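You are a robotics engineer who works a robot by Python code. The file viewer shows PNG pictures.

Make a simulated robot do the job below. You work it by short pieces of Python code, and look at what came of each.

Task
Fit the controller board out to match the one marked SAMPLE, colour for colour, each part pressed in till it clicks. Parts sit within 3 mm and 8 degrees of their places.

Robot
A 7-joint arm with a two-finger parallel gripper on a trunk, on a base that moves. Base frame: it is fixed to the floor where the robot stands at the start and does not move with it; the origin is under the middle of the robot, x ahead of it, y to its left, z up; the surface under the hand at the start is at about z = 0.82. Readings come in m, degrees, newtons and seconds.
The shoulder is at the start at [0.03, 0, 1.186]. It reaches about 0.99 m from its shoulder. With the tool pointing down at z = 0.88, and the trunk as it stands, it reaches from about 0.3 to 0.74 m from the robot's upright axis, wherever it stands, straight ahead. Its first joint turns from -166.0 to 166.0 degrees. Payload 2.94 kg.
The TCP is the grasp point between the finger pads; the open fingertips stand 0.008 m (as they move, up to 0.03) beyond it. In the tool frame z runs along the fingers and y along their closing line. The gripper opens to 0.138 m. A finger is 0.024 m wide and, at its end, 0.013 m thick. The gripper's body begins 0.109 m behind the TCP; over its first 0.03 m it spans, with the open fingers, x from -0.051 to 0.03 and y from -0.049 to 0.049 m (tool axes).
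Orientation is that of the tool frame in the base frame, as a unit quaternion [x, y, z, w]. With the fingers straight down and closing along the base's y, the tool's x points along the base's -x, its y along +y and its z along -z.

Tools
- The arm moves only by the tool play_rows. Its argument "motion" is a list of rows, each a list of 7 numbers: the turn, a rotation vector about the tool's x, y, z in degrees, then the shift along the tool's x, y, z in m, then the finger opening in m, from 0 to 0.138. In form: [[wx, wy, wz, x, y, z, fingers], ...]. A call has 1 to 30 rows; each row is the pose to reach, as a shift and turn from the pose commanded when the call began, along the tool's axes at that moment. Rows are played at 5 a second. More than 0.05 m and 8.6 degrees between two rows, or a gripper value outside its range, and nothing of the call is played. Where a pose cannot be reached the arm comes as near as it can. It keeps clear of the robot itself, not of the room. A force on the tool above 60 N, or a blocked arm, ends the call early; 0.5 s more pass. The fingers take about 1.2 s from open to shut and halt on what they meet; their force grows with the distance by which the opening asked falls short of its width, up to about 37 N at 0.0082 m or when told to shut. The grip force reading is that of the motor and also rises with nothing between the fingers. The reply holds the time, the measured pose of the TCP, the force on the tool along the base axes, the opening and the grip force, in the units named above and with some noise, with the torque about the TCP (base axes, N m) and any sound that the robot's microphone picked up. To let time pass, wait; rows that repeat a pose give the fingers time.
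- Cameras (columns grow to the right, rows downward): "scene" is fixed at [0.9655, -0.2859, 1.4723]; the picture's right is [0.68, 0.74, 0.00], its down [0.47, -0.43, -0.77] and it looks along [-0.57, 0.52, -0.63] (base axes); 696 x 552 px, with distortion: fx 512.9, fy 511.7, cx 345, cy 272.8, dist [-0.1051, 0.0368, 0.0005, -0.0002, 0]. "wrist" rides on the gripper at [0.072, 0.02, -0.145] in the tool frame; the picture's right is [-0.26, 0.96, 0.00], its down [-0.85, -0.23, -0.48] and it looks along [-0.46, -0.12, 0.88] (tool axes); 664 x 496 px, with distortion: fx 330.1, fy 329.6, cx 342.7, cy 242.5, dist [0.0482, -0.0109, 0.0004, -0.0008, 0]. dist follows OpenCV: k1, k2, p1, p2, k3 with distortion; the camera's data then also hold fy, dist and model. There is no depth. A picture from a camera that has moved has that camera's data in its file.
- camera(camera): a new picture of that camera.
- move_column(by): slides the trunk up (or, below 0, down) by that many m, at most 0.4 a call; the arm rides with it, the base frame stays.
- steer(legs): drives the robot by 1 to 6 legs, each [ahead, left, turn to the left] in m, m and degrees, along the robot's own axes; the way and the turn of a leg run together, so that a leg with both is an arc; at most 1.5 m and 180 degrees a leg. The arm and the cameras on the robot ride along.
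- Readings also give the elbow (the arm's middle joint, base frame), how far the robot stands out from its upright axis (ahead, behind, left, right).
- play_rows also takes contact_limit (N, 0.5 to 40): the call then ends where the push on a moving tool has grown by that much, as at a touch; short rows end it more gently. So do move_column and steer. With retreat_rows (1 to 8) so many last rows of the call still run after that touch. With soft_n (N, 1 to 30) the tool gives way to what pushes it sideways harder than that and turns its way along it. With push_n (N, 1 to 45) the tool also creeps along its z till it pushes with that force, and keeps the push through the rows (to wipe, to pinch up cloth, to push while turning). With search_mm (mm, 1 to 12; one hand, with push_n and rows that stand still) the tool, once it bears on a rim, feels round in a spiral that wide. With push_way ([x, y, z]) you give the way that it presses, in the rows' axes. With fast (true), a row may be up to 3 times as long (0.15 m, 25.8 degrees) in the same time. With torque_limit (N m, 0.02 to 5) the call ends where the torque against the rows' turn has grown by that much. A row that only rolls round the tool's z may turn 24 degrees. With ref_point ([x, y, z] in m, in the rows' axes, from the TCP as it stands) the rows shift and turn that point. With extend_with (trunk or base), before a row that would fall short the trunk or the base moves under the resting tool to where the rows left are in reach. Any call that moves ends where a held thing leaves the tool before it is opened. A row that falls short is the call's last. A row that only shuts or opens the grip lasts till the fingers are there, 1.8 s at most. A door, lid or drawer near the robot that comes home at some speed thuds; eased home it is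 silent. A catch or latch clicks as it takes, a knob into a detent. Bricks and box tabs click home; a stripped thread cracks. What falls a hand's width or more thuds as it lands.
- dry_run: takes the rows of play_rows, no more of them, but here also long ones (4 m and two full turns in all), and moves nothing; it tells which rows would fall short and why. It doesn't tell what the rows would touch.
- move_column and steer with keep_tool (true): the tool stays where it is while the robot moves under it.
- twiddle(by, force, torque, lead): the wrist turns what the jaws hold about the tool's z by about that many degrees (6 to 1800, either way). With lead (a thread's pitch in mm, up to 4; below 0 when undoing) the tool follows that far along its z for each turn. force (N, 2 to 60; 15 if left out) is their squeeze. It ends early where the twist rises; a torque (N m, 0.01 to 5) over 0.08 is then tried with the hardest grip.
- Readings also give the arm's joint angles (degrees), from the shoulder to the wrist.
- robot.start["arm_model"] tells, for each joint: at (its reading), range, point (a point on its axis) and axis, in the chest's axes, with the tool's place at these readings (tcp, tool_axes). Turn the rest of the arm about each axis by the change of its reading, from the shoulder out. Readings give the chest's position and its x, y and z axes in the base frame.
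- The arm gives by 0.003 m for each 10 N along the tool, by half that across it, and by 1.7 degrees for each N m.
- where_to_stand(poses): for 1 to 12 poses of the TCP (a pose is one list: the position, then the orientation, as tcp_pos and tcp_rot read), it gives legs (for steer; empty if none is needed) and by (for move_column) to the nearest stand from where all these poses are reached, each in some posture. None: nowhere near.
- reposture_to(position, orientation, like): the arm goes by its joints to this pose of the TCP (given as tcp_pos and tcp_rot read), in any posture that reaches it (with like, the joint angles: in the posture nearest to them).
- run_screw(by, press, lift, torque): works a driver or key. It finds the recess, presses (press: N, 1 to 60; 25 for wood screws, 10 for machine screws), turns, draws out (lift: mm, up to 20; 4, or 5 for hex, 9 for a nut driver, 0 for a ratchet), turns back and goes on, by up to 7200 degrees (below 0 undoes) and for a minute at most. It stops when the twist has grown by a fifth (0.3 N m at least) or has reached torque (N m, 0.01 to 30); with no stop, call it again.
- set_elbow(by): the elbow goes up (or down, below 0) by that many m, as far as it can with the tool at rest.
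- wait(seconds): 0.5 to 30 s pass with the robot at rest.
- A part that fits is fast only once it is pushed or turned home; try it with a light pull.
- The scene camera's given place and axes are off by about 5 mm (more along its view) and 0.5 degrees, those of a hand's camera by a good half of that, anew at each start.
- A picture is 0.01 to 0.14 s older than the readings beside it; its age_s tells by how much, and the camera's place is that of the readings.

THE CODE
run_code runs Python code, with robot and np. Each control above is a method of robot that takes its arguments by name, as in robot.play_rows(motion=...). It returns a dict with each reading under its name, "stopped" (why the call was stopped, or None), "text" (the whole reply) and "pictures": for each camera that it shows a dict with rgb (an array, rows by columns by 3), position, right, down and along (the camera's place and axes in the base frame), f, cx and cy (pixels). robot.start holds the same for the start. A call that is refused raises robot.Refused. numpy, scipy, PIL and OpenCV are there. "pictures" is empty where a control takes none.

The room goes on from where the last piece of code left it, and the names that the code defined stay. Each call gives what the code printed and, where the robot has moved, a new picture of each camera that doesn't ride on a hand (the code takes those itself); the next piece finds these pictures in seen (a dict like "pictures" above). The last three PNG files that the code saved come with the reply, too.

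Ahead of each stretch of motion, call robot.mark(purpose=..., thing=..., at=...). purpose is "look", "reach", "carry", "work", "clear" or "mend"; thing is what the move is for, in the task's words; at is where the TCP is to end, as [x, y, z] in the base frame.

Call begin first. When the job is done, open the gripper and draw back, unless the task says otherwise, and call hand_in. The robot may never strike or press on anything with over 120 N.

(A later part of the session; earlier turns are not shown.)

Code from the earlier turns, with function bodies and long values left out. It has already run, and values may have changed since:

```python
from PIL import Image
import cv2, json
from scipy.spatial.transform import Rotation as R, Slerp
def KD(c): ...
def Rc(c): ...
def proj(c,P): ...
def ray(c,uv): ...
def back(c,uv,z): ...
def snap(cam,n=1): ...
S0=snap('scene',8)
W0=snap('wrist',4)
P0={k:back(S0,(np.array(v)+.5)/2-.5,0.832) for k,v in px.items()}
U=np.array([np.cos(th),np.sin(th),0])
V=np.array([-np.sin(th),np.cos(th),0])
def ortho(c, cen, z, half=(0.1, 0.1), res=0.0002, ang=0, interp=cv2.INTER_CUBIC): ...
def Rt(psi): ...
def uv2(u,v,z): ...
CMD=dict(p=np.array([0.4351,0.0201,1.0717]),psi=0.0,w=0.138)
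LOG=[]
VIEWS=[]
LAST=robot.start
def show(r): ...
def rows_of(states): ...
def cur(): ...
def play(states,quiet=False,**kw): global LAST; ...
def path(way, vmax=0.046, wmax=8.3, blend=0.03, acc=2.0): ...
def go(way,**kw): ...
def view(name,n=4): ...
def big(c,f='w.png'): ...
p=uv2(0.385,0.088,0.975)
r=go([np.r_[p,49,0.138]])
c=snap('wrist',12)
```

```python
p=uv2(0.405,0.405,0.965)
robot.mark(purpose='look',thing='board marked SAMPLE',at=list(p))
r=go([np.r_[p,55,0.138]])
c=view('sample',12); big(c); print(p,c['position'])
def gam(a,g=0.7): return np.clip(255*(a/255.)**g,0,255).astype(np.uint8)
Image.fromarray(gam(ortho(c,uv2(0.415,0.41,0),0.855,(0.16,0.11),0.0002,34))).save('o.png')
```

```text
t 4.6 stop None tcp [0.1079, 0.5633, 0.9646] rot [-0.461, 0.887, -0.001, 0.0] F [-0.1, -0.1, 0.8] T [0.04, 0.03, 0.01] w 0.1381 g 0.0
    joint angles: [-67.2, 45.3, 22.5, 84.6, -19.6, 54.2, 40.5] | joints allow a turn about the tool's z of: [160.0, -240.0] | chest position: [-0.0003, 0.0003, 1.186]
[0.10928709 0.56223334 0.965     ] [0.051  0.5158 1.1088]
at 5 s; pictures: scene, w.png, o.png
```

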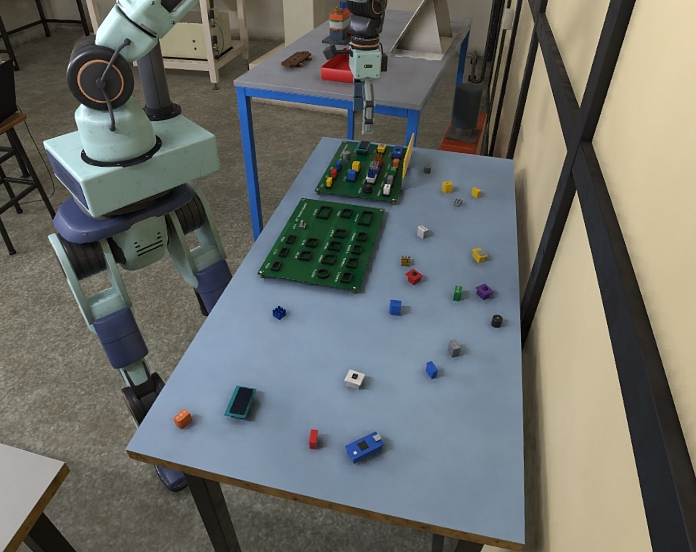

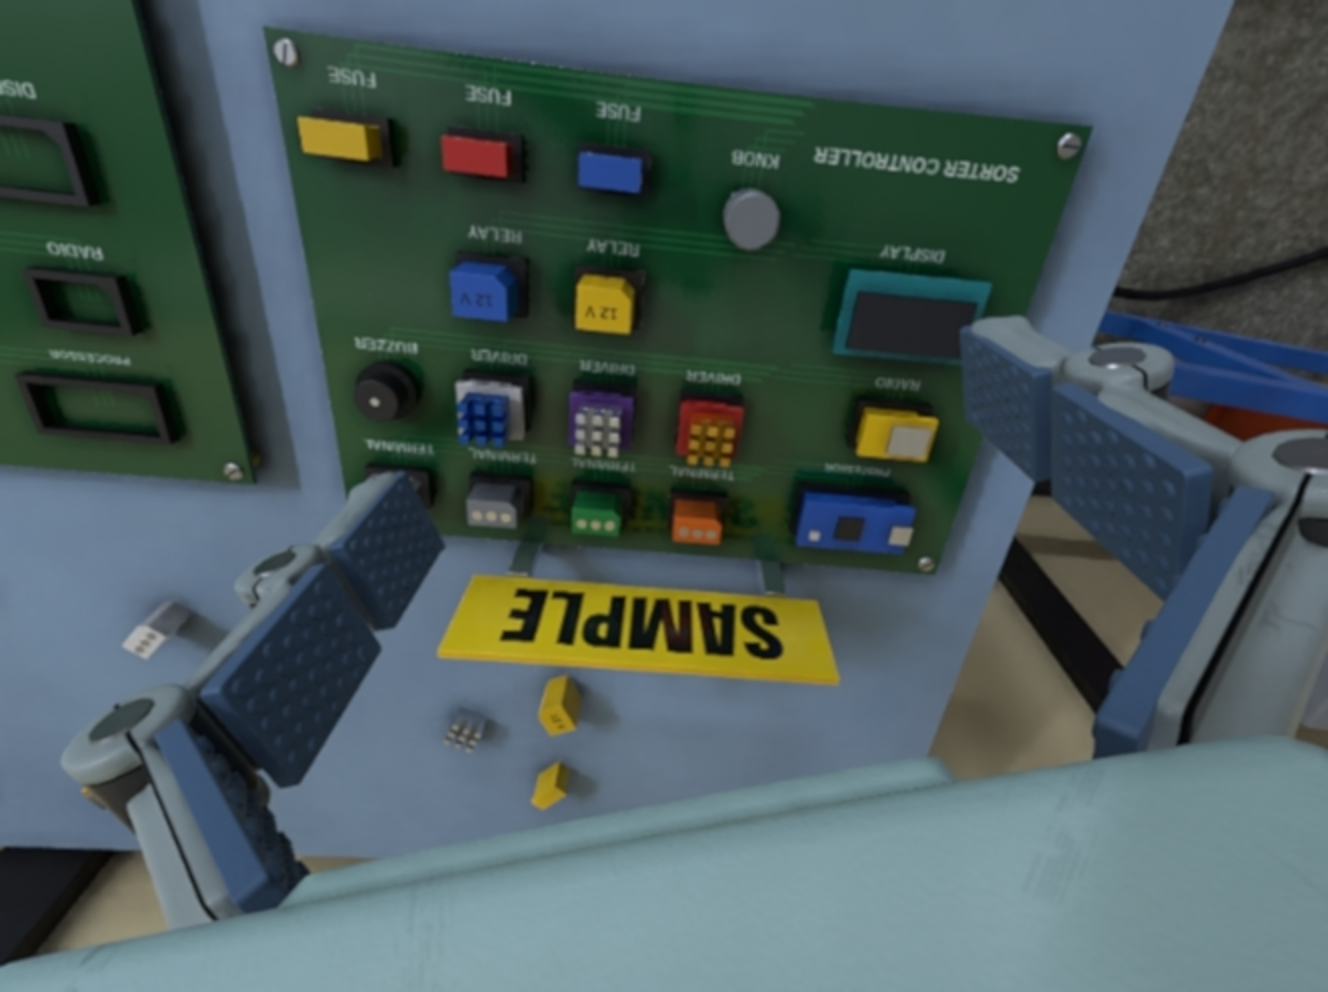

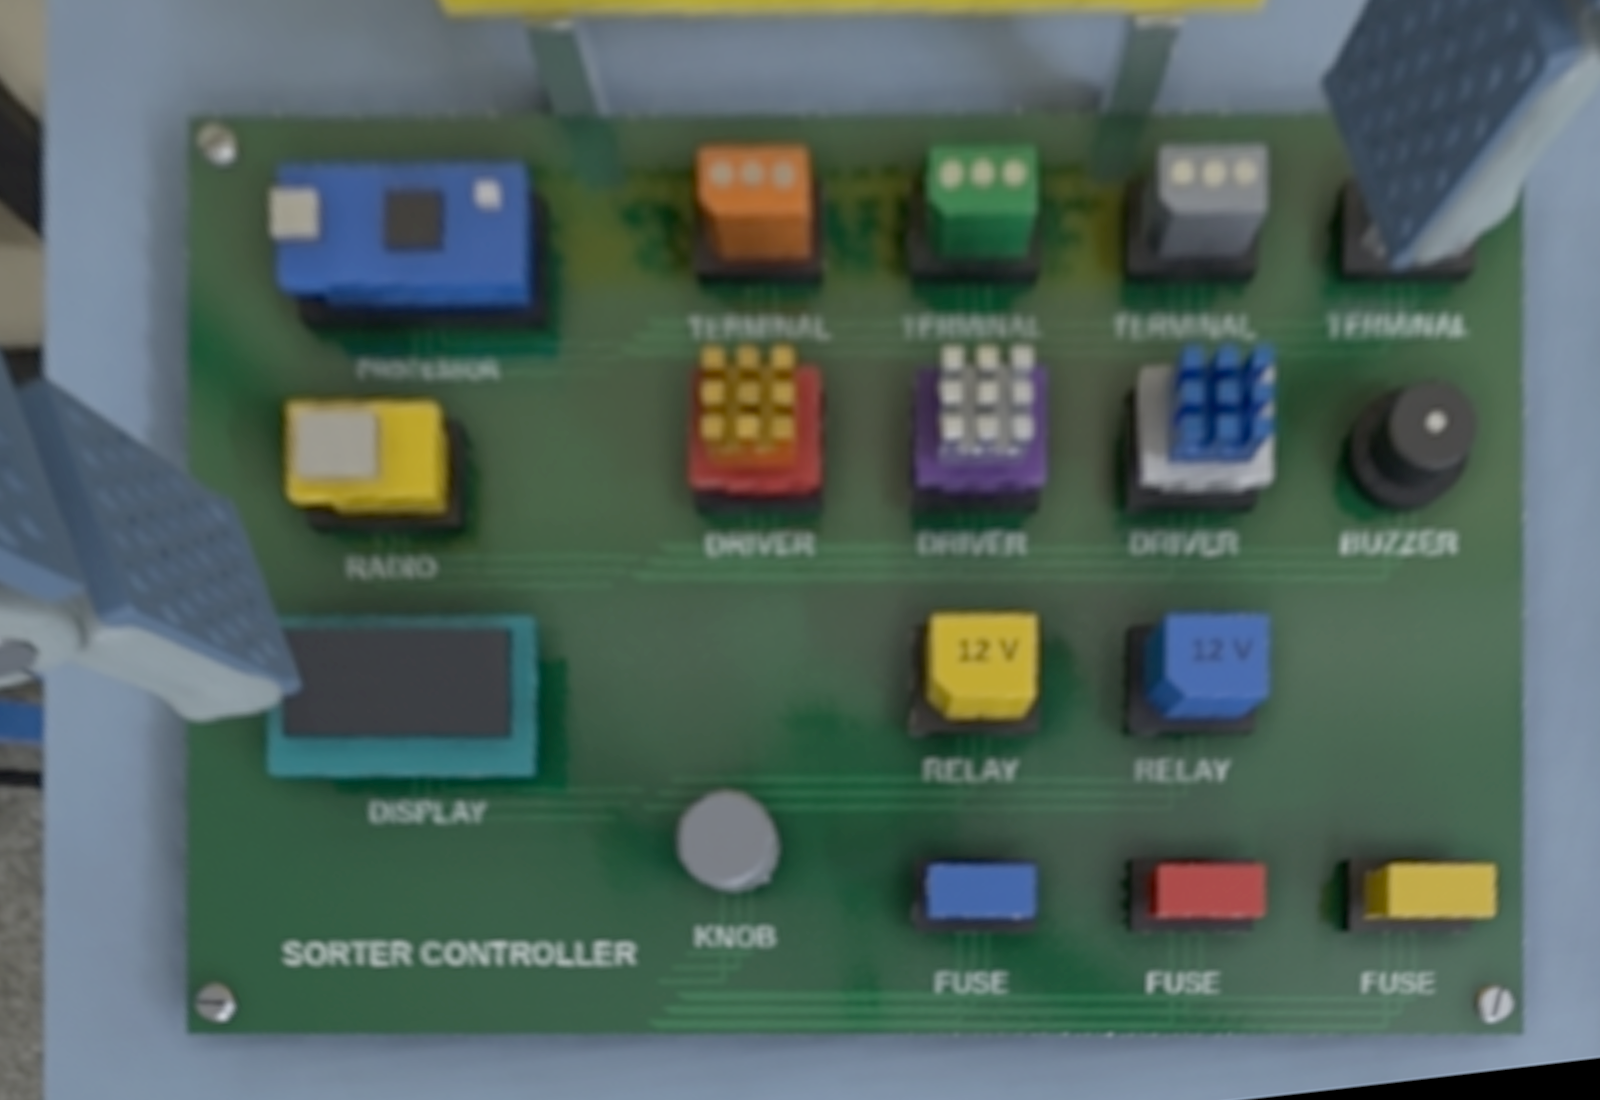

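```python
def dry(states):
    return robot.dry_run(motion=rows_of([np.array(s,float) for s in states]))
for az in (34,62):
  for rr in (0.68,0.70,0.72,0.73,0.74):
    a=np.radians(az); p=np.array([rr*np.cos(a),rr*np.sin(a),0.86])
    t=dry([np.r_[p[:2],0.93,55,0.04],np.r_[p,55,0.04]])['text']; print(az,rr,np.hypot(p[0]-0.03,p[1]).round(3),t.replace('\n',' | ')[:400])
for rr in (0.32,0.30,0.28,0.26,0.24):
  for psi in (124,-56):
    a=np.radians(34); p=np.array([rr*np.cos(a),rr*np.sin(a),0.87])
    t=dry([np.r_[uv2(0.45,0.1,0.95),55,0.04],np.r_[p[:2],0.93,psi,0.04],np.r_[p,psi,0.04]])['text']; print(rr,psi,t.replace('\n',' | ')[:400])
for c in VIEWS:
    Rm=Rt(c['cmd'][3]); Rr=R.from_quat(c['read']['tcp_rot'])
    print(c['name'],Rm.inv().apply(c['position']-c['cmd'][:3]).round(4),Rr.inv().apply(c['position']-c['read']['tcp_pos']).round(4),(Rm.inv()*R.from_matrix(Rc(c).T)).as_rotvec(degrees=True).round(2),(Rr.inv()*R.from_matrix(Rc(c).T)).as_rotvec(degrees=True).round(2))
```

```text
34 0.68 0.655 every row is in reach
34 0.7 0.675 every row is in reach
34 0.72 0.695 every row is in reach
34 0.73 0.705 every row is in reach
34 0.74 0.715 would fall short: row 2 (row 2: the arm is stretched; short by 0.023 m and 0.0 degrees; the last pose is in reach with the trunk moved by -0.05 m; with extend_with the robot looks for a place from which the rows are in reach)
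62 0.68 0.666 every row is in reach
62 0.7 0.686 every row is in reach
62 0.72 0.706 every row is in reach
62 0.73 0.716 would fall short: row 1, 2 (row 1: the arm is stretched; short by 0.004 m and 0.0 degrees; no clear posture reaches the last pose from here; it does with the base 0.071 m ahead and 0.071 to the left; it does with the tool turned by [12.0, -9.0, 0.0] degrees about the base axes; with extend_with the robot looks for a place from which the rows are in reach)
62 0.74 0.726 would fall short: row 1, 2 (row 1: the arm is stretched; short by 0.017 m and 0.0 degrees; no clear posture reaches the last pose from here; it does with the base 0.071 m ahead and 0.071 to the left; it does with the tool turned by [12.0, -9.0, 0.0] degrees about the base axes; with extend_with the robot looks for a place from which the rows are in reach)
0.32 124 every row is in reach
0.32 -56 every row is in reach
0.3 124 every row is in reach
0.3 -56 every row is in reach
0.28 124 would fall short: row 2, 3 (row 2: joint 4 at its end (1 is at the shoulder); short by 0.012 m and 4.0 degrees; the last pose is in reach with the trunk moved by -0.15 m; with extend_with the robot looks for a place from which the rows are in reach)
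0.28 -56 would fall short: row 2, 3 (row 2: joint 4 at its end (1 is at the shoulder); short by 0.012 m and 6.0 degrees; the last pose is in reach with the trunk moved by -0.15 m; with extend_with the robot looks for a place from which the rows are in reach)
0.26 124 would fall short: row 2, 3 (row 2: joint 4 at its end (1 is at the shoulder); short by 0.035 m and 11.0 degrees; the last pose is in reach with the trunk moved by -0.2 m; with extend_with the robot looks for a place from which the rows are in reach)
0.26 -56 would fall short: row 2, 3 (row 2: joint 4 at its end (1 is at the shoulder); short by 0.033 m and 17.0 degrees; the last pose is in reach with the trunk moved by -0.2 m; with extend_with the robot looks for a place from which the rows are in reach)
0.24 124 would fall short: row 2, 3 (row 2: joint 4 at its end (1 is at the shoulder); short by 0.055 m and 16.0 degrees; the last pose is in reach with the trunk moved by -0.25 m; with extend_with the robot looks for a place from which the rows are in reach)
0.24 -56 would fall short: row 2, 3 (row 2: joint 4 at its end (1 is at the shoulder); short by 0.054 m and 25.0 degrees; the last pose is in reach with the trunk moved by -0.25 m; with extend_with the robot looks for a place from which the rows are in reach)
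start [ 0.0724  0.0197 -0.1455] [ 0.072   0.0205 -0.1461] [-19.93 -26.07 102.68] [-19.95 -26.04 102.57]
board [ 0.0719  0.0216 -0.1454] [ 0.072   0.0204 -0.1453] [-19.57 -26.27 102.84] [-19.96 -26.04 102.69]
sample [ 0.0715  0.0211 -0.1438] [ 0.0717  0.019  -0.1442] [-19.65 -25.97 102.85] [-19.79 -25.89 102.8 ]
at 5 s; pictures: scene
```

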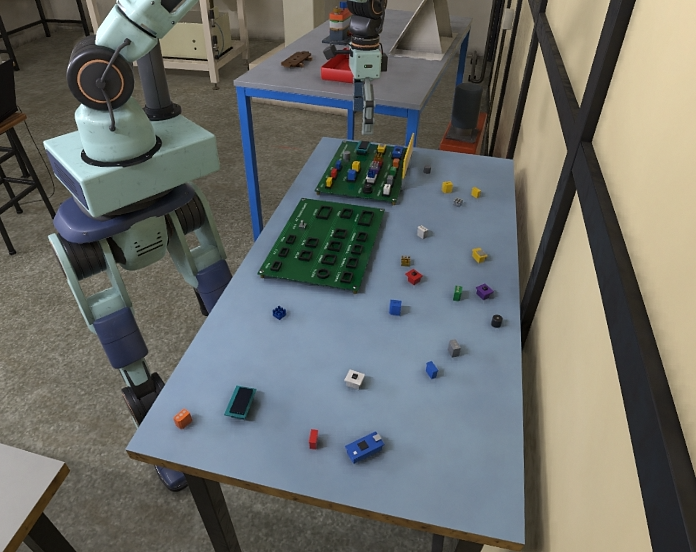

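```python
from scipy.optimize import least_squares
from scipy import ndimage as ndi
LAB=dict(PROC=(392,325,85),T1=(748,281,85),T2=(977,281,85),T3=(1203,280,85),T4=(1433,279,85),RAD=(352,539,60),D1=(748,512,70),D2=(976,512,70),D3=(1203,512,70),BUZ=(1433,513,72),R1=(974,755,62),R2=(1202,755,62),DIS=(392,801,72),KNOB=(722,935,55),F1=(975,983,50),F2=(1203,983,50),F3=(1432,983,50),SOR=(303,952,72),CON=(497,952,125))
VB=VIEWS[1]; LN=list(LAB)
LPX={k:proj(VB,uv2(0.395-(y-550)*2e-4,0.08-(x-800)*2e-4,0.838)) for k,(x,y,h) in LAB.items()}
CAL=dict(m=np.zeros(6),s=np.zeros(6),zb=0.833,samp=np.array([0.022,0.335,0.0]),dv={})
def corr(c,m=None,dv=None):
    if m is None: m=CAL['m'] if 'name' in c else CAL['s']
    if dv is None: dv=CAL['dv'].get(c.get('name'),np.zeros(6))
    Rw=R.from_matrix(Rc(c).T); m=m+dv
    o=dict(c); o['position']=c['position']+Rw.apply(m[:3]); M=(Rw*R.from_rotvec(m[3:])).as_matrix().T
    o['right'],o['down'],o['along']=M; return o
def toS(P,samp):
    c0=uv2(0.395,0.08,0); return R.from_euler('z',samp[2]).apply(P-c0)+c0+uv2(samp[0],samp[1],0)
CAL['L']={k:back(corr(VB),LPX[k],CAL['zb'])[:2] for k in LN}
def white(a): return a[...,0].astype(np.float32)*0.5+a[...,2].astype(np.float32)*0.5
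def match_labels(c,rng=0.006,thr=0.75):
    out=[]; cc=corr(c); cb=corr(VB); res=0.00025
    for k in LN:
        h=(round(LAB[k][2]*2e-4/res)*res,0.004)
        T=white(ortho(cb,back(cb,LPX[k],CAL['zb']),CAL['zb'],h,res,34))
        for b in(0,1):
            P=np.r_[CAL['L'][k],CAL['zb']]
            if b: P=toS(P,CAL['samp'])
            ends=proj(cc,np.array([P+V*h[0],P-V*h[0]])); H,Wd=c['rgb'].shape[:2]
            if ends.min()<3 or ends[:,0].max()>Wd-4 or ends[:,1].max()>H-4: continue
            I=white(ortho(cc,P,CAL['zb'],(h[0]+rng,h[1]+rng),res,34))
            m=cv2.matchTemplate(I,T,cv2.TM_CCOEFF_NORMED); y,x=np.unravel_index(m.argmax(),m.shape)
            if m.max()<thr or min(x,y)<1 or x>m.shape[1]-2 or y>m.shape[0]-2: continue
            dx=0.5*(m[y,x-1]-m[y,x+1])/(m[y,x-1]-2*m[y,x]+m[y,x+1]); dy=0.5*(m[y-1,x]-m[y+1,x])/(m[y-1,x]-2*m[y,x]+m[y+1,x])
            off=-V*(x+dx-(m.shape[1]-1)/2)*res-U*(y+dy-(m.shape[0]-1)/2)*res
            out.append((k,b,proj(cc,P+off),float(m.max()),off))
    return out
for c in VIEWS+[S0]:
    o=match_labels(c,0.014,0.6); c['obs']=o
    print(c.get('name'),[(k,b,round(s,2),round(d@U*1e3,1),round(d@V*1e3,1)) for k,b,uv,s,d in o])
```

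```text
start [('T4', 0, 0.97, np.float64(-2.5), np.float64(4.9))]
board [('PROC', 0, 1.0, np.float64(0.0), np.float64(0.0)), ('T1', 0, 1.0, np.float64(0.0), np.float64(-0.0)), ('T2', 0, 1.0, np.float64(0.0), np.float64(0.0)), ('T3', 0, 1.0, np.float64(-0.0), np.float64(0.0)), ('T4', 0, 1.0, np.float64(0.0), np.float64(0.0)), ('RAD', 0, 1.0, np.float64(0.0), np.float64(0.0)), ('D1', 0, 1.0, np.float64(0.0), np.float64(-0.0)), ('D2', 0, 1.0, np.float64(0.0), np.float64(0.0)), ('D3', 0, 1.0, np.float64(0.0), np.float64(0.0)), ('D3', 1, 0.95, np.float64(-2.5), np.float64(-3.6)), ('BUZ', 0, 1.0, np.float64(0.0), np.float64(-0.0)), ('R1', 0, 1.0, np.float64(0.0), np.float64(0.0)), ('R2', 0, 1.0, np.float64(0.0), np.float64(-0.0)), ('R2', 1, 0.97, np.float64(-2.0), np.float64(-3.6)), ('DIS', 0, 1.0, np.float64(0.0), np.float64(-0.0)), ('KNOB', 0, 1.0, np.float64(0.0), np.float64(-0.0)), ('F1', 0, 1.0, np.float64(0.0), np.float64(0.0)), ('F2', 0, 1.0, np.float64(0.0), np.float64(-0.0)), ('F3', 0, 1.0, np.float64(0.0), np.float64(-0.0)), ('F3', 1, 0.96, np.float64(-1.8), np.float64(-2.8)), ('SOR', 0, 1.0, np.float64(0.0), np.float64(0.0)), ('CON', 0, 1.0, np.float64(0.0), np.float64(-0.0))]
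sample [('PROC', 0, 0.96, np.float64(0.2), np.float64(-3.1)), ('PROC', 1, 0.94, np.float64(-2.8), np.float64(-6.1)), ('T1', 1, 0.94, np.float64(-2.5), np.float64(-5.6)), ('T2', 1, 0.87, np.float64(-2.5), np.float64(-5.4)), ('T3', 1, 0.91, np.float64(-2.9), np.float64(-5.3)), ('T4', 1, 0.92, np.float64(-2.6), np.float64(-5.1)), ('RAD', 0, 0.94, np.float64(0.1), np.float64(-3.1)), ('RAD', 1, 0.97, np.float64(-2.3), np.float64(-6.1)), ('D1', 1, 0.96, np.float64(-2.6), np.float64(-5.7)), ('D2', 1, 0.93, np.float64(-2.5), np.float64(-5.5)), ('D3', 1, 0.9, np.float64(-2.5), np.float64(-5.3)), ('BUZ', 1, 0.96, np.float64(-2.4), np.float64(-5.1)), ('R1', 1, 0.95, np.float64(-2.2), np.float64(-5.4)), ('R2', 1, 0.97, np.float64(-2.2), np.float64(-5.2)), ('DIS', 1, 0.98, np.float64(-2.3), np.float64(-6.0)), ('KNOB', 1, 0.98, np.float64(-2.1), np.float64(-5.7)), ('F1', 1, 0.95, np.float64(-2.1), np.float64(-5.4)), ('F2', 1, 0.97, np.float64(-2.0), np.float64(-5.2)), ('F3', 1, 0.97, np.float64(-2.0), np.float64(-5.0)), ('SOR', 1, 0.97, np.float64(-2.1), np.float64(-6.1)), ('CON', 1, 0.97, np.float64(-2.1), np.float64(-5.9))]
None [('T3', 1, 0.73, np.float64(0.5), np.float64(7.2)), ('RAD', 1, 0.8, np.float64(11.7), np.float64(2.9)), ('KNOB', 1, 0.61, np.float64(-12.2), np.float64(10.9)), ('F1', 1, 0.64, np.float64(-1.9), np.float64(12.3)), ('SOR', 0, 0.78, np.float64(-10.0), np.float64(-8.2)), ('SOR', 1, 0.77, np.float64(-12.5), np.float64(13.0))]
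at 5 s; pictures: none, as the robot has not moved
```

```python
SIG=dict(p=0.0003,r=np.radians(0.05),px=0.15)
def BA(verbose=True):
    vs=[c for c in VIEWS if c.get('obs')]
    x0=np.r_[CAL['m'],CAL['zb'],CAL['samp'],np.array([CAL['L'][k] for k in LN]).ravel(),np.concatenate([CAL['dv'].get(c['name'],np.zeros(6)) for c in vs])]
    nL=len(LN); pre=[(np.array([LN.index(o[0]) for o in c['obs']]),np.array([o[1] for o in c['obs']]),np.array([o[2] for o in c['obs']])) for c in vs]
    def f(x,det=False):
        L=np.c_[x[10:10+2*nL].reshape(-1,2),np.full(nL,x[6])]; LS=toS(L,x[7:10]); dv=x[10+2*nL:].reshape(-1,6); rs=[]
        for c,d,(i,b,uv) in zip(vs,dv,pre):
            P=np.where(b[:,None]==1,LS[i],L[i]); rs.append((proj(corr(c,x[:6],d),P)-uv).ravel()/SIG['px'])
        if det: return rs
        return np.concatenate(rs+[x[:3]/0.003,x[3:6]/np.radians(0.3),(dv[:,:3]/SIG['p']).ravel(),(dv[:,3:]/SIG['r']).ravel()])
    s=least_squares(f,x0,x_scale=1e-3,loss='soft_l1',f_scale=2.0); x=s.x
    CAL.update(m=x[:6],zb=x[6],samp=x[7:10],L={k:x[10+2*i:12+2*i] for i,k in enumerate(LN)},dv={c['name']:d for c,d in zip(vs,x[10+2*nL:].reshape(-1,6))})
    sd=np.sqrt(np.diag(np.linalg.inv(s.jac.T@s.jac)))
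    print('cost',round(s.cost,1),'mount mm',(x[:3]*1e3).round(2),'deg',np.degrees(x[3:6]).round(3),'zb',x[6].round(4),'sd',(sd[:3]*1e3).round(2),np.degrees(sd[3:6]).round(3),(sd[6]*1e3).round(2))
    if verbose:
        for c,r in zip(vs,f(x,True)): d=CAL['dv'][c['name']]; print('  ',c['name'],len(r)//2,'rms px',(np.sqrt(np.mean(r**2))*SIG['px']).round(2),(d[:3]*1e3).round(2),np.degrees(d[3:]).round(2))
for it in range(2):
    BA()
    for c in VIEWS: c['obs']=match_labels(c,0.004,0.85)
BA()
def crop(c,P,h=20,k=12):
    uv=proj(corr(c),P); return cv2.resize(cv2.getRectSubPix(c['rgb'],(2*h,2*h),(float(round(uv[0])-.5),float(round(uv[1])-.5))),None,fx=k,fy=k,interpolation=cv2.INTER_CUBIC), np.round(uv)-h
ims=[crop(c,P0['termW']) for c in VIEWS[1:]+[S0]]; print([i[1] for i in ims])
Image.fromarray(np.hstack([i[0] for i in ims])).save('o.png')
```

```text
cost 8.5 mount mm [1.17 1.95 1.  ] deg [-0.095  0.312  0.089] zb 0.8352 sd [1.19 1.84 2.79] [0.109 0.069 0.104] 3.17
   start 1 rms px 0.0 [-0.02  0.02  0.02] [-0.   -0.01 -0.  ]
   board 22 rms px 0.05 [ 0.04 -0.23  0.5 ] [ 0.01  0.02 -0.02]
   sample 21 rms px 0.05 [-0.01  0.24 -0.53] [-0.01 -0.    0.02]
cost 8.5 mount mm [1.17 1.89 0.97] deg [-0.11   0.316  0.088] zb 0.8353 sd [1.19 1.84 2.78] [0.109 0.07  0.105] 3.16
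   start 1 rms px 0.0 [-0.02  0.02  0.02] [-0. -0. -0.]
   board 22 rms px 0.05 [ 0.04 -0.24  0.51] [ 0.01  0.02 -0.02]
   sample 21 rms px 0.05 [-0.01  0.24 -0.53] [-0.01 -0.    0.02]
cost 8.5 mount mm [1.17 1.89 0.97] deg [-0.111  0.316  0.088] zb 0.8353 sd [1.19 1.84 2.78] [0.109 0.07  0.105] 3.16
   start 1 rms px 0.0 [-0.02  0.02  0.02] [-0. -0. -0.]
   board 22 rms px 0.05 [ 0.04 -0.24  0.51] [ 0.01  0.02 -0.02]
   sample 21 rms px 0.05 [-0.01  0.24 -0.54] [-0.01 -0.    0.02]
[array([389., 313.]), array([ 74., 291.]), array([402., 211.])]
at 5 s; pictures: o.png
```

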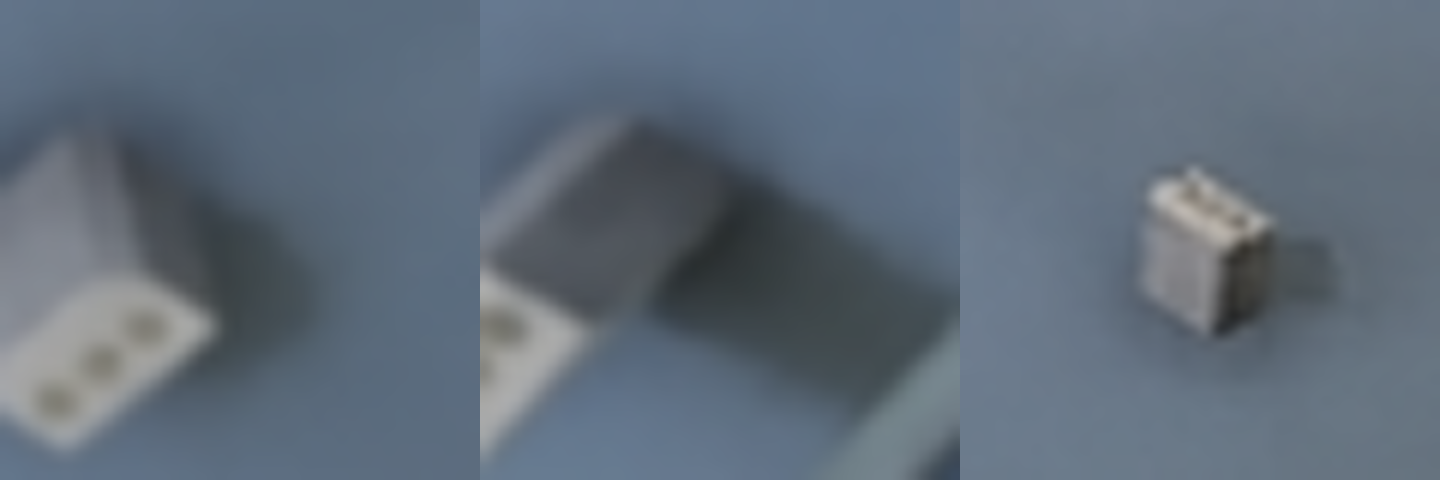

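```python
SIG.update(p=0.0005,r=np.radians(0.05),px=0.08); BA()
def tri(obs):
    A=np.zeros((3,3)); b=np.zeros(3)
    for c,uv in obs:
        c=corr(c); d=ray(c,uv)[0]; M=np.eye(3)-np.outer(d,d); A+=M; b+=M@c['position']
    P=np.linalg.solve(A,b); return P,[(proj(corr(c),P)-uv).round(2) for c,uv in obs]
def UVZ(P): P=np.asarray(P); return np.array([P@U,P@V,P[2]]).round(4)
VS=VIEWS[2]
cp=lambda o,x,y,k=12: np.array(o)+(np.array([x,y])+.5)/k-.5
P,e=tri([(VB,cp((389,313),147,327)),(VS,cp((74,291),25,326))]); print(UVZ(P),e)
for xy in [(55,402),(102,364),(147,327)]: print(UVZ(back(corr(VB),cp((389,313),*xy),P[2])))
h2=lambda x,y: (np.array([x,y])+.5)/2-.5
print('drvR chip',[UVZ(a) if i==0 else a for i,a in enumerate(tri([(W0,h2(1283,225)),(VB,h2(522,688))]))])
print('termG',[UVZ(a) if i==0 else a for i,a in enumerate(tri([(W0,h2(1308,367.5)),(VB,h2(492.5,792))]))])
print('hsS',[UVZ(a) if i==0 else a for i,a in enumerate(tri([(VS,h2(461,738)),(VB,h2(1030,758))]))])
# scene camera from the boards' screws and some part tops
s5=lambda x,y: cp((240,120),x,y,5); s12=lambda x,y: cp((305,125),x,y,12)
zb=CAL['zb']; pr=[(back(corr(VB),h2(255,103),zb+.0015),s5(106,761)),(back(corr(VB),h2(1013,100),zb+.0015),s5(318,399)),(back(corr(VB),h2(925,531),zb+.0015),s5(708,450)),(back(corr(W0),h2(1059,185),zb+.0015),s5(575,836)),
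 (back(corr(VS),h2(286,52),zb+.0015),s12(148,774)),(back(corr(VS),h2(1069,146),zb+.0015),s12(472,196)),(back(corr(VB),h2(1023,564),zb+.0015),s12(1066,897)),
 (tri([(W0,h2(1283,225)),(VB,h2(522,688))])[0],s5(871,764)),(tri([(W0,h2(1308,367.5)),(VB,h2(492.5,792))])[0],s5(1091,848))]
cr=[(W0,h2(824,505),h2(710,750)),(W0,h2(412,440.5),h2(361,828.5)),(W0,h2(724,641),h2(710,905)),(W0,h2(777,637),h2(755,874))]
def f(m):
    c=corr(S0,m); r=[proj(c,P)-uv for P,uv in pr]
    for w,a,b in cr:
        w=corr(w); n=np.cross(ray(w,a)[0],ray(c,b)[0]); r.append([n@(w['position']-c['position'])/np.linalg.norm(n)/0.0015])
    return np.r_[np.concatenate(r)/0.4,m[:3]/0.006,m[3:]/0.009]
s=least_squares(f,np.zeros(6),x_scale=1e-3); CAL['s']=s.x; print(s.x,s.fun.round(1))
for w,a,b in cr: print(UVZ(tri([(w,a),(S0,b)])[0]))
print('table corner',UVZ(tri([(W0,h2(287,437)),(S0,h2(252,899))])[0]))
Image.fromarray(ortho(corr(S0),0.52*U+0.07*V,0.848,(0.6,0.32),0.0008,34)).save('o.png')
```

```text
cost 15.1 mount mm [1.07 1.83 0.93] deg [-0.084  0.326  0.087] zb 0.8353 sd [1.44 1.96 2.8 ] [0.074 0.077 0.128] 3.2
   start 1 rms px 0.0 [-0.05  0.04  0.05] [-0. -0. -0.]
   board 22 rms px 0.04 [ 0.13 -0.3   0.53] [-0.    0.01 -0.03]
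   sample 21 rms px 0.04 [-0.05  0.3  -0.57] [ 0.01 -0.    0.03]
[0.5883 0.156  0.8424] [array([-0.  , -0.05]), array([-0.02,  0.06])]
[0.598  0.148  0.8424]
[0.5931 0.1521 0.8424]
[0.5884 0.156  0.8424]
drvR chip [array([ 0.595 , -0.0033,  0.8411]), [array([-0.24, -0.08]), array([0.04, 0.2 ])]]
termG [array([ 0.6804, -0.0312,  0.843 ]), [array([0.15, 0.05]), array([-0.02, -0.12])]]
hsS [array([0.659 , 0.3025, 0.8356]), [array([ 0.01, -0.06]), array([0.01, 0.06])]]
[-0.00228855  0.00230286  0.00820764 -0.00465614  0.00677981 -0.00431661] [ 0.8 -0.6 -1.3 -0.3 -0.3 -0.1  0.5  0.1  0.8 -0.3 -0.1  1.3  0.4 -0.9
  0.4  1.7 -0.2 -1.5 -1.7  0.5 -0.1  0.2 -0.4  0.4  1.4 -0.5  0.8 -0.5]
[ 0.5385 -0.2748  0.8434]
[ 0.3117 -0.4081  0.8454]
[ 0.568  -0.4045  0.8419]
[ 0.5933 -0.3749  0.8442]
table corner [ 0.2515 -0.4703  0.8241]
at 5 s; pictures: o.png
```

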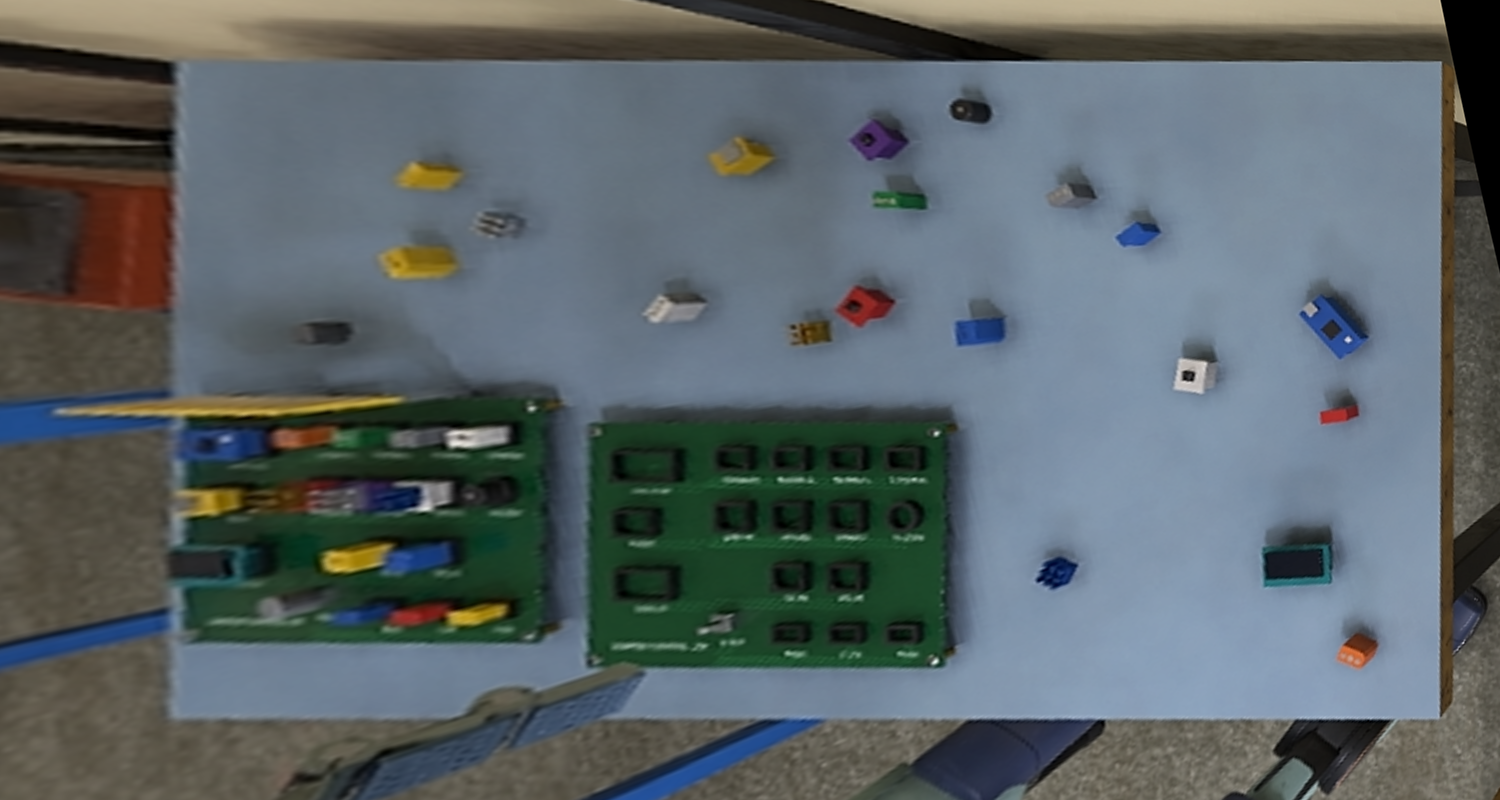

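```python
p=uv2(0.5928,0.1517,0.897)
robot.mark(purpose='reach',thing='white terminal',at=list(uv2(0.5928,0.1517,0.861)))
r=go([np.r_[uv2(0.56,0.19,0.962),3,0.04],np.r_[p,-5.8,0.03]],blend=0.05)
c=view('termW_h',8); big(c); c['obs']=match_labels(c,0.005,0.85); print([(o[0],o[1]) for o in c['obs']])
```

```text
t 7.1 stop None tcp [0.4079, 0.4548, 0.8959] rot [0.052, 0.999, 0.003, 0.001] F [0.1, -0.4, 1.1] T [0.01, -0.01, 0.0] w 0.0312 g 0.0
    joint angles: [-46.3, 53.0, 6.3, 79.1, -6.6, 48.2, 60.5] | joints allow a turn about the tool's z of: [150.0, -260.0] | chest position: [-0.0003, 0.0002, 1.186]
[('T4', 0)]
at 7 s; pictures: scene, w.png
```

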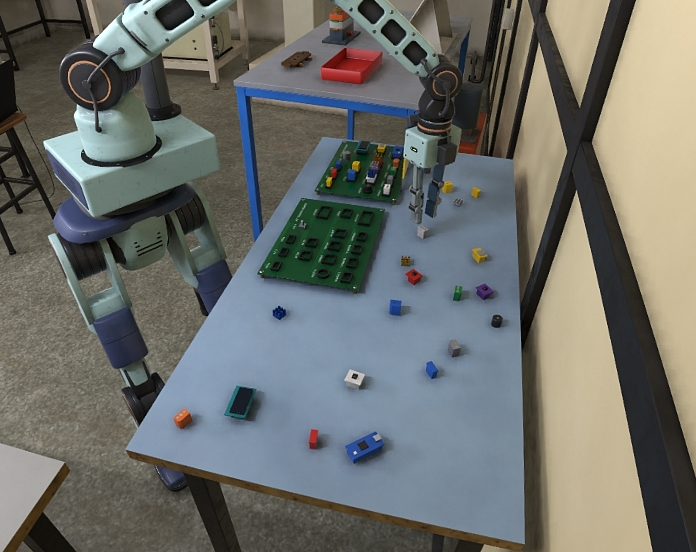

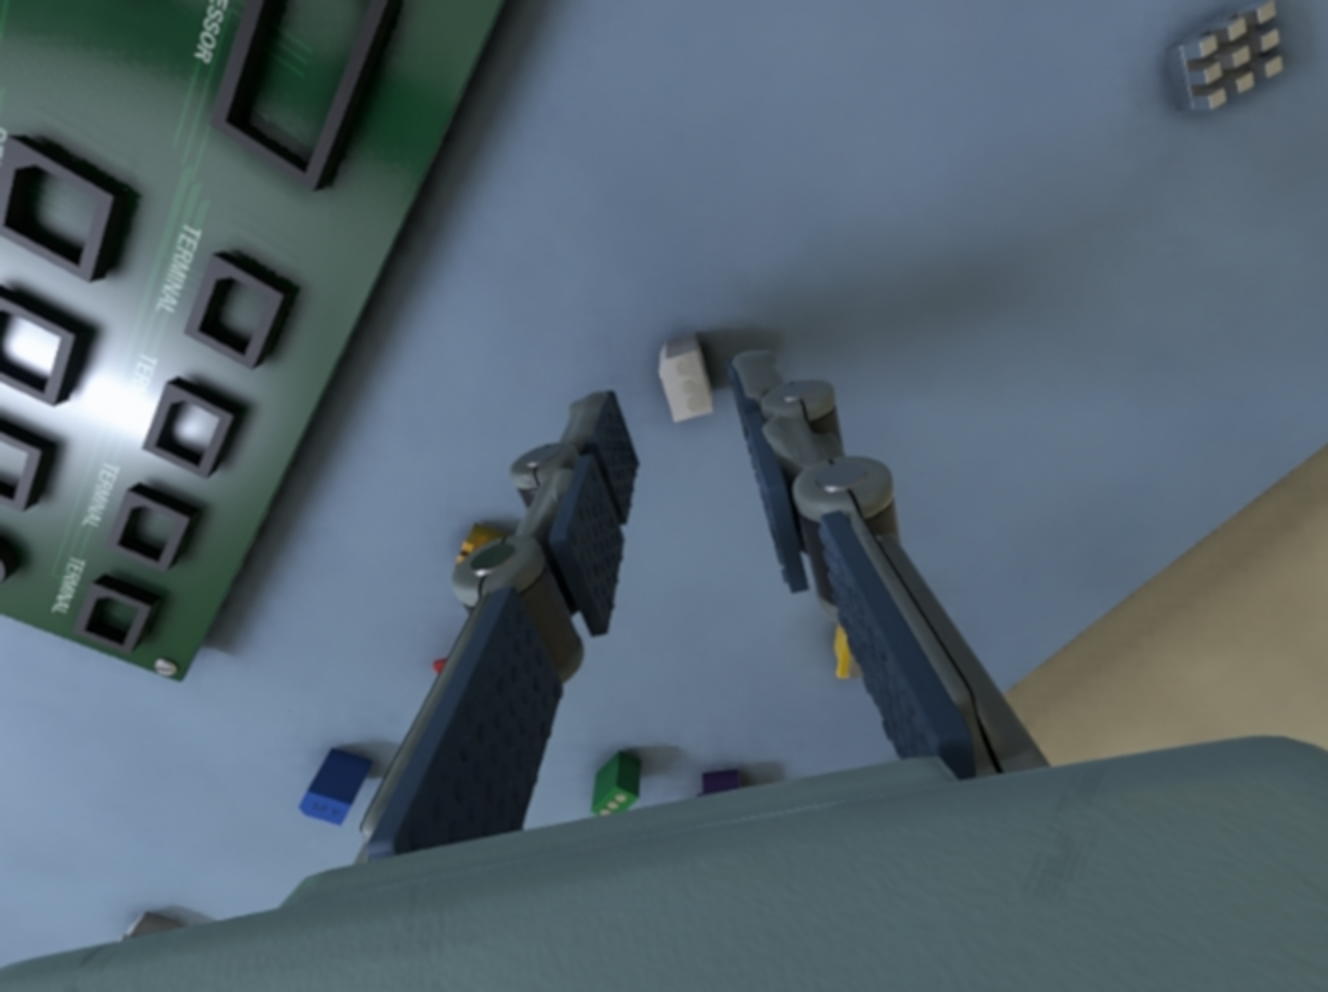

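```python
def mount():
    ps=[];rs=[]
    for c in VIEWS:
        Rr=R.from_quat(c['read']['tcp_rot']); ps.append(Rr.inv().apply(c['position']-c['read']['tcp_pos'])); rs.append((Rr.inv()*R.from_matrix(Rc(c).T)).as_quat())
    return np.mean(ps,0),R.from_quat(rs).mean(),np.array(ps)
def toolcam(c):
    p,Rm,_=mount(); o=dict(c); o['position']=p; o['right'],o['down'],o['along']=Rm.as_matrix().T
    return corr(o,CAL['m'],np.zeros(6))
print(mount()[2].round(4))
def zoom(c,uv,h=50,k=12,g=0.7):
    o=np.round(uv).astype(int)-h
    im=cv2.resize(cv2.getRectSubPix(c['rgb'],(2*h,2*h),(float(o[0]+h-.5),float(o[1]+h-.5))),None,fx=k,fy=k,interpolation=cv2.INTER_CUBIC)
    return gam(im,g),o
c=VIEWS[-1]; im,o=zoom(c,(340,210)); print(o); Image.fromarray(im).save('o.png')
S1=snap('scene',6); im,o=zoom(S1,(423,215),30,16); print(o); Image.fromarray(im).save('s.png')
Image.fromarray(gam(ortho(corr(c),uv2(0.45,0.06,0),0.842,(0.15,0.06),0.0002,34))).save('o2.png')
```

```text
[[ 0.072   0.0205 -0.1461]
 [ 0.072   0.0204 -0.1453]
 [ 0.0717  0.019  -0.1442]
 [ 0.0719  0.0215 -0.1458]]
[290 160]
[393 185]
at 7 s; pictures: o.png, s.png, o2.png
```

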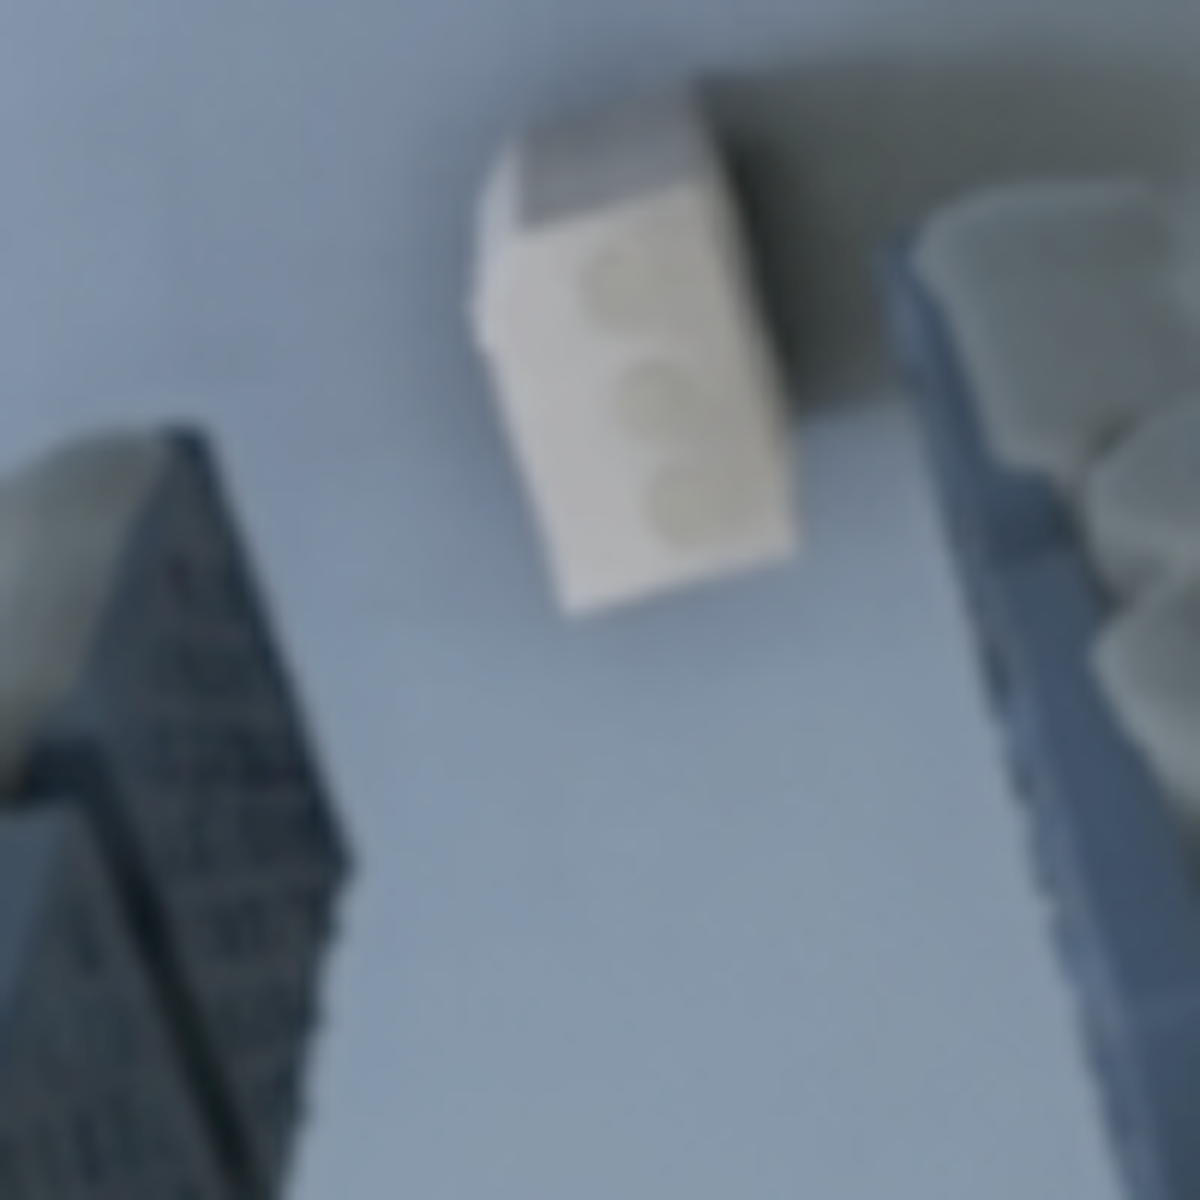

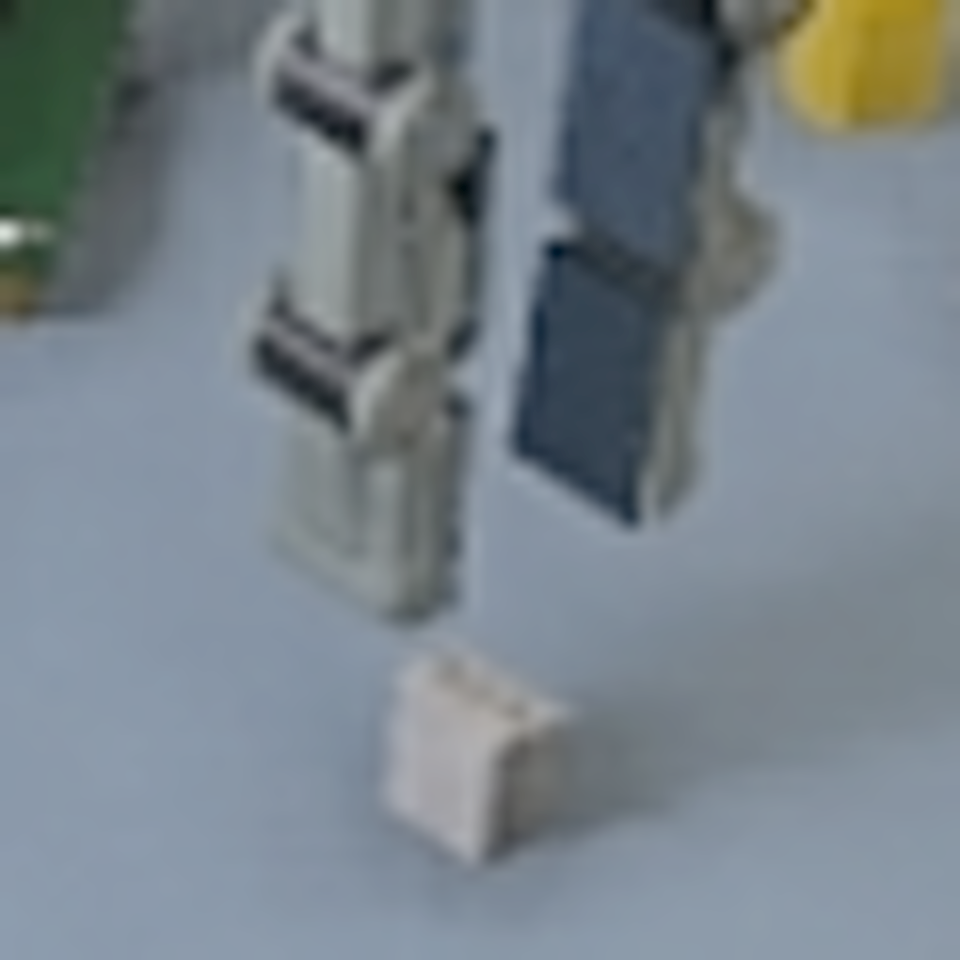

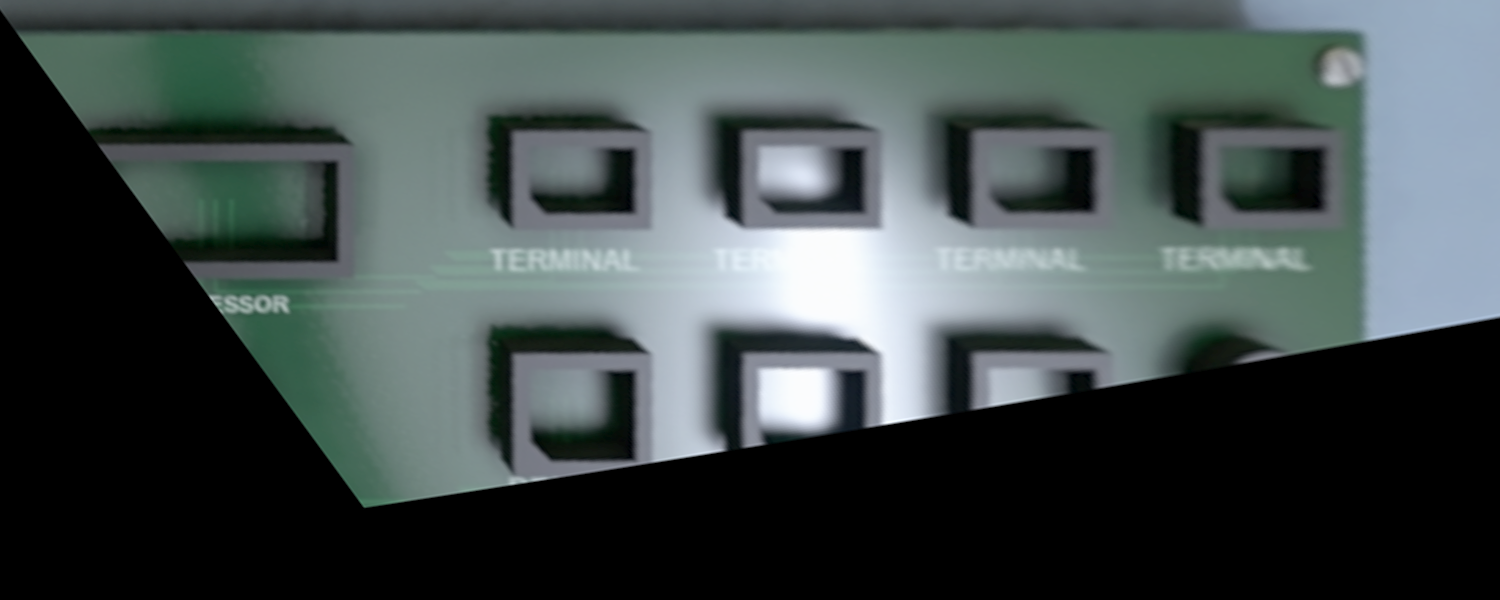

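```python
def hp(a):
    g=white(a); g=cv2.morphologyEx(cv2.GaussianBlur(g,(0,0),1.0),cv2.MORPH_TOPHAT,np.ones((25,25),np.uint8)); return g-cv2.GaussianBlur(g,(0,0),6)
def match_labels(c,rng=0.004,thr=0.75):
    out=[]; cc=corr(c); cb=corr(VB); res=0.00025; pad=0.005; n=20
    for k in LN:
        h=(round((LAB[k][2]-4)*2e-4/res)*res,0.00325)
        T=hp(ortho(cb,back(cb,LPX[k],CAL['zb']),CAL['zb'],(h[0]+pad,h[1]+pad),res,34))[n:-n,n:-n]
        for b in(0,1):
            P=np.r_[CAL['L'][k],CAL['zb']]
            if b: P=toS(P,CAL['samp'])
            ends=proj(cc,np.array([P+V*h[0],P-V*h[0]])); H,Wd=c['rgb'].shape[:2]
            if ends.min()<4 or ends[:,0].max()>Wd-5 or ends[:,1].max()>400: continue
            I=hp(ortho(cc,P,CAL['zb'],(h[0]+rng+pad,h[1]+rng+pad),res,34))[n:-n,n:-n]
            m=cv2.matchTemplate(I,T,cv2.TM_CCOEFF_NORMED); y,x=np.unravel_index(m.argmax(),m.shape)
            if m.max()<thr or min(x,y)<1 or x>m.shape[1]-2 or y>m.shape[0]-2: continue
            dx=0.5*(m[y,x-1]-m[y,x+1])/(m[y,x-1]-2*m[y,x]+m[y,x+1]); dy=0.5*(m[y-1,x]-m[y+1,x])/(m[y-1,x]-2*m[y,x]+m[y+1,x])
            off=-V*(x+dx-(m.shape[1]-1)/2)*res-U*(y+dy-(m.shape[0]-1)/2)*res
            out.append((k,b,proj(cc,P+off),float(m.max()),off))
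    return out
def pobs(c): print(c.get('name'),' '.join('%s%s(%.2f %.1f %.1f)'%(k,"'"*b,s,d@U*1e3,d@V*1e3) for k,b,uv,s,d in c['obs']))
for c in VIEWS: c['obs']=match_labels(c); pobs(c)
BA()
c=VIEWS[-1]; tc=toolcam(c); o=(290,160)
def aty(tc,uv,y): d=ray(tc,uv)[0]; return tc['position']+d*(y-tc['position'][1])/d[1]
for z in (0.02,0.025,0.03):
    print(z,[(back(tc,cp(o,*q),z)*1e3).round(1) for q in[(208,425),(358,868),(878,252)]])
print('tip R',tri([(c,cp(o,878,252)),(S1,cp((393,185),508,452,16))]))
for q,qb in [((632,283),(147,327)),((662,398),(102,364)),((692,505),(55,402))]:
    P,e=tri([(c,cp(o,*q)),(VB,cp((389,313),*qb))]); print(UVZ(P),e)
for q in [(520,237),(700,182),(797,550),(570,618),(483,345)]: print(UVZ(back(corr(c),cp(o,*q),P[2])))
```

```text
start T4(0.91 -0.0 0.0)
board PROC(1.00 0.0 0.0) T1(0.99 -0.1 -0.0) T2(0.99 -0.1 -0.0) T3(0.99 0.2 -0.0) T4(1.00 -0.0 0.0) RAD(1.00 -0.1 0.0) D1(1.00 0.1 -0.0) D2(1.00 0.0 0.0) D3(1.00 0.1 -0.0) D3'(0.85 0.0 0.0) BUZ(1.00 -0.0 0.0) R1(1.00 -0.0 -0.0) R2(1.00 -0.0 0.0) R2'(0.94 0.1 0.0) DIS(1.00 0.0 0.0) KNOB(1.00 0.0 0.0) F1(1.00 0.0 -0.0) F2(1.00 -0.0 -0.0) F3(1.00 -0.0 -0.0) F3'(0.92 -0.0 0.0) SOR(1.00 0.0 -0.0) CON(1.00 0.0 -0.0)
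sample PROC(0.91 0.0 -0.0) PROC'(0.90 -0.1 0.1) T1'(0.92 0.1 0.1) T2'(0.86 0.1 -0.1) T3'(0.85 -0.1 0.1) T4'(0.84 -0.0 0.1) RAD(0.86 -0.0 -0.1) RAD'(0.93 0.1 -0.0) D1'(0.91 -0.0 0.0) D2'(0.88 0.0 0.1) BUZ'(0.91 0.0 -0.0) R1'(0.90 -0.0 0.0) R2'(0.95 -0.0 0.1) DIS'(0.97 0.0 0.0) KNOB'(0.98 -0.0 0.1) F1'(0.94 -0.0 -0.0) F2'(0.96 0.0 0.1) F3'(0.95 -0.0 0.0) SOR'(0.96 -0.0 0.0) CON'(0.97 0.0 0.0)
termW_h T1(0.84 2.4 -0.2) T3(0.84 2.3 -0.7) T4(0.88 2.3 -0.9)
cost 16.9 mount mm [-0.39  3.69  1.68] deg [-0.047  0.271  0.252] zb 0.8352 sd [0.8  1.7  2.92] [0.07  0.057 0.082] 3.34
   start 1 rms px 0.01 [0.26 0.25 0.  ] [-0.01  0.01  0.02]
   board 22 rms px 0.05 [-0.03 -0.5   0.16] [-0.01  0.   -0.05]
   sample 20 rms px 0.04 [ 0.08  0.79 -0.55] [-0.   -0.02  0.02]
   termW_h 3 rms px 0.02 [-0.33 -0.35  0.39] [0.03 0.01 0.02]
0.02 [array([ 13.9, -14.4,  20. ]), array([ -8.7, -14.5,  20. ]), array([13.7, 15.9, 20. ])]
0.025 [array([ 12.2, -15.4,  25. ]), array([-11.1, -15.5,  25. ]), array([12.1, 15.8, 25. ])]
0.03 [array([ 10.6, -16.5,  30. ]), array([-13.4, -16.5,  30. ]), array([10.5, 15.7, 30. ])]
tip R (array([0.39684618, 0.47210895, 0.87032972]), [array([-1.29, -0.66]), array([ 0.36, -0.04])])
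[0.5914 0.1542 0.8411] [array([-0.02,  0.41]), array([ 0.18, -0.13])]
[0.5962 0.1501 0.8412] [array([-0. ,  0.1]), array([ 0.04, -0.04])]
[0.6011 0.146  0.8412] [array([-0.01,  0.23]), array([ 0.1 , -0.08])]
[0.5851 0.1532 0.8412]
[0.5911 0.1609 0.8412]
[0.6072 0.1473 0.8412]
[0.5993 0.137  0.8412]
[0.5868 0.1472 0.8412]
at 7 s; pictures: none, as the robot has not moved
```

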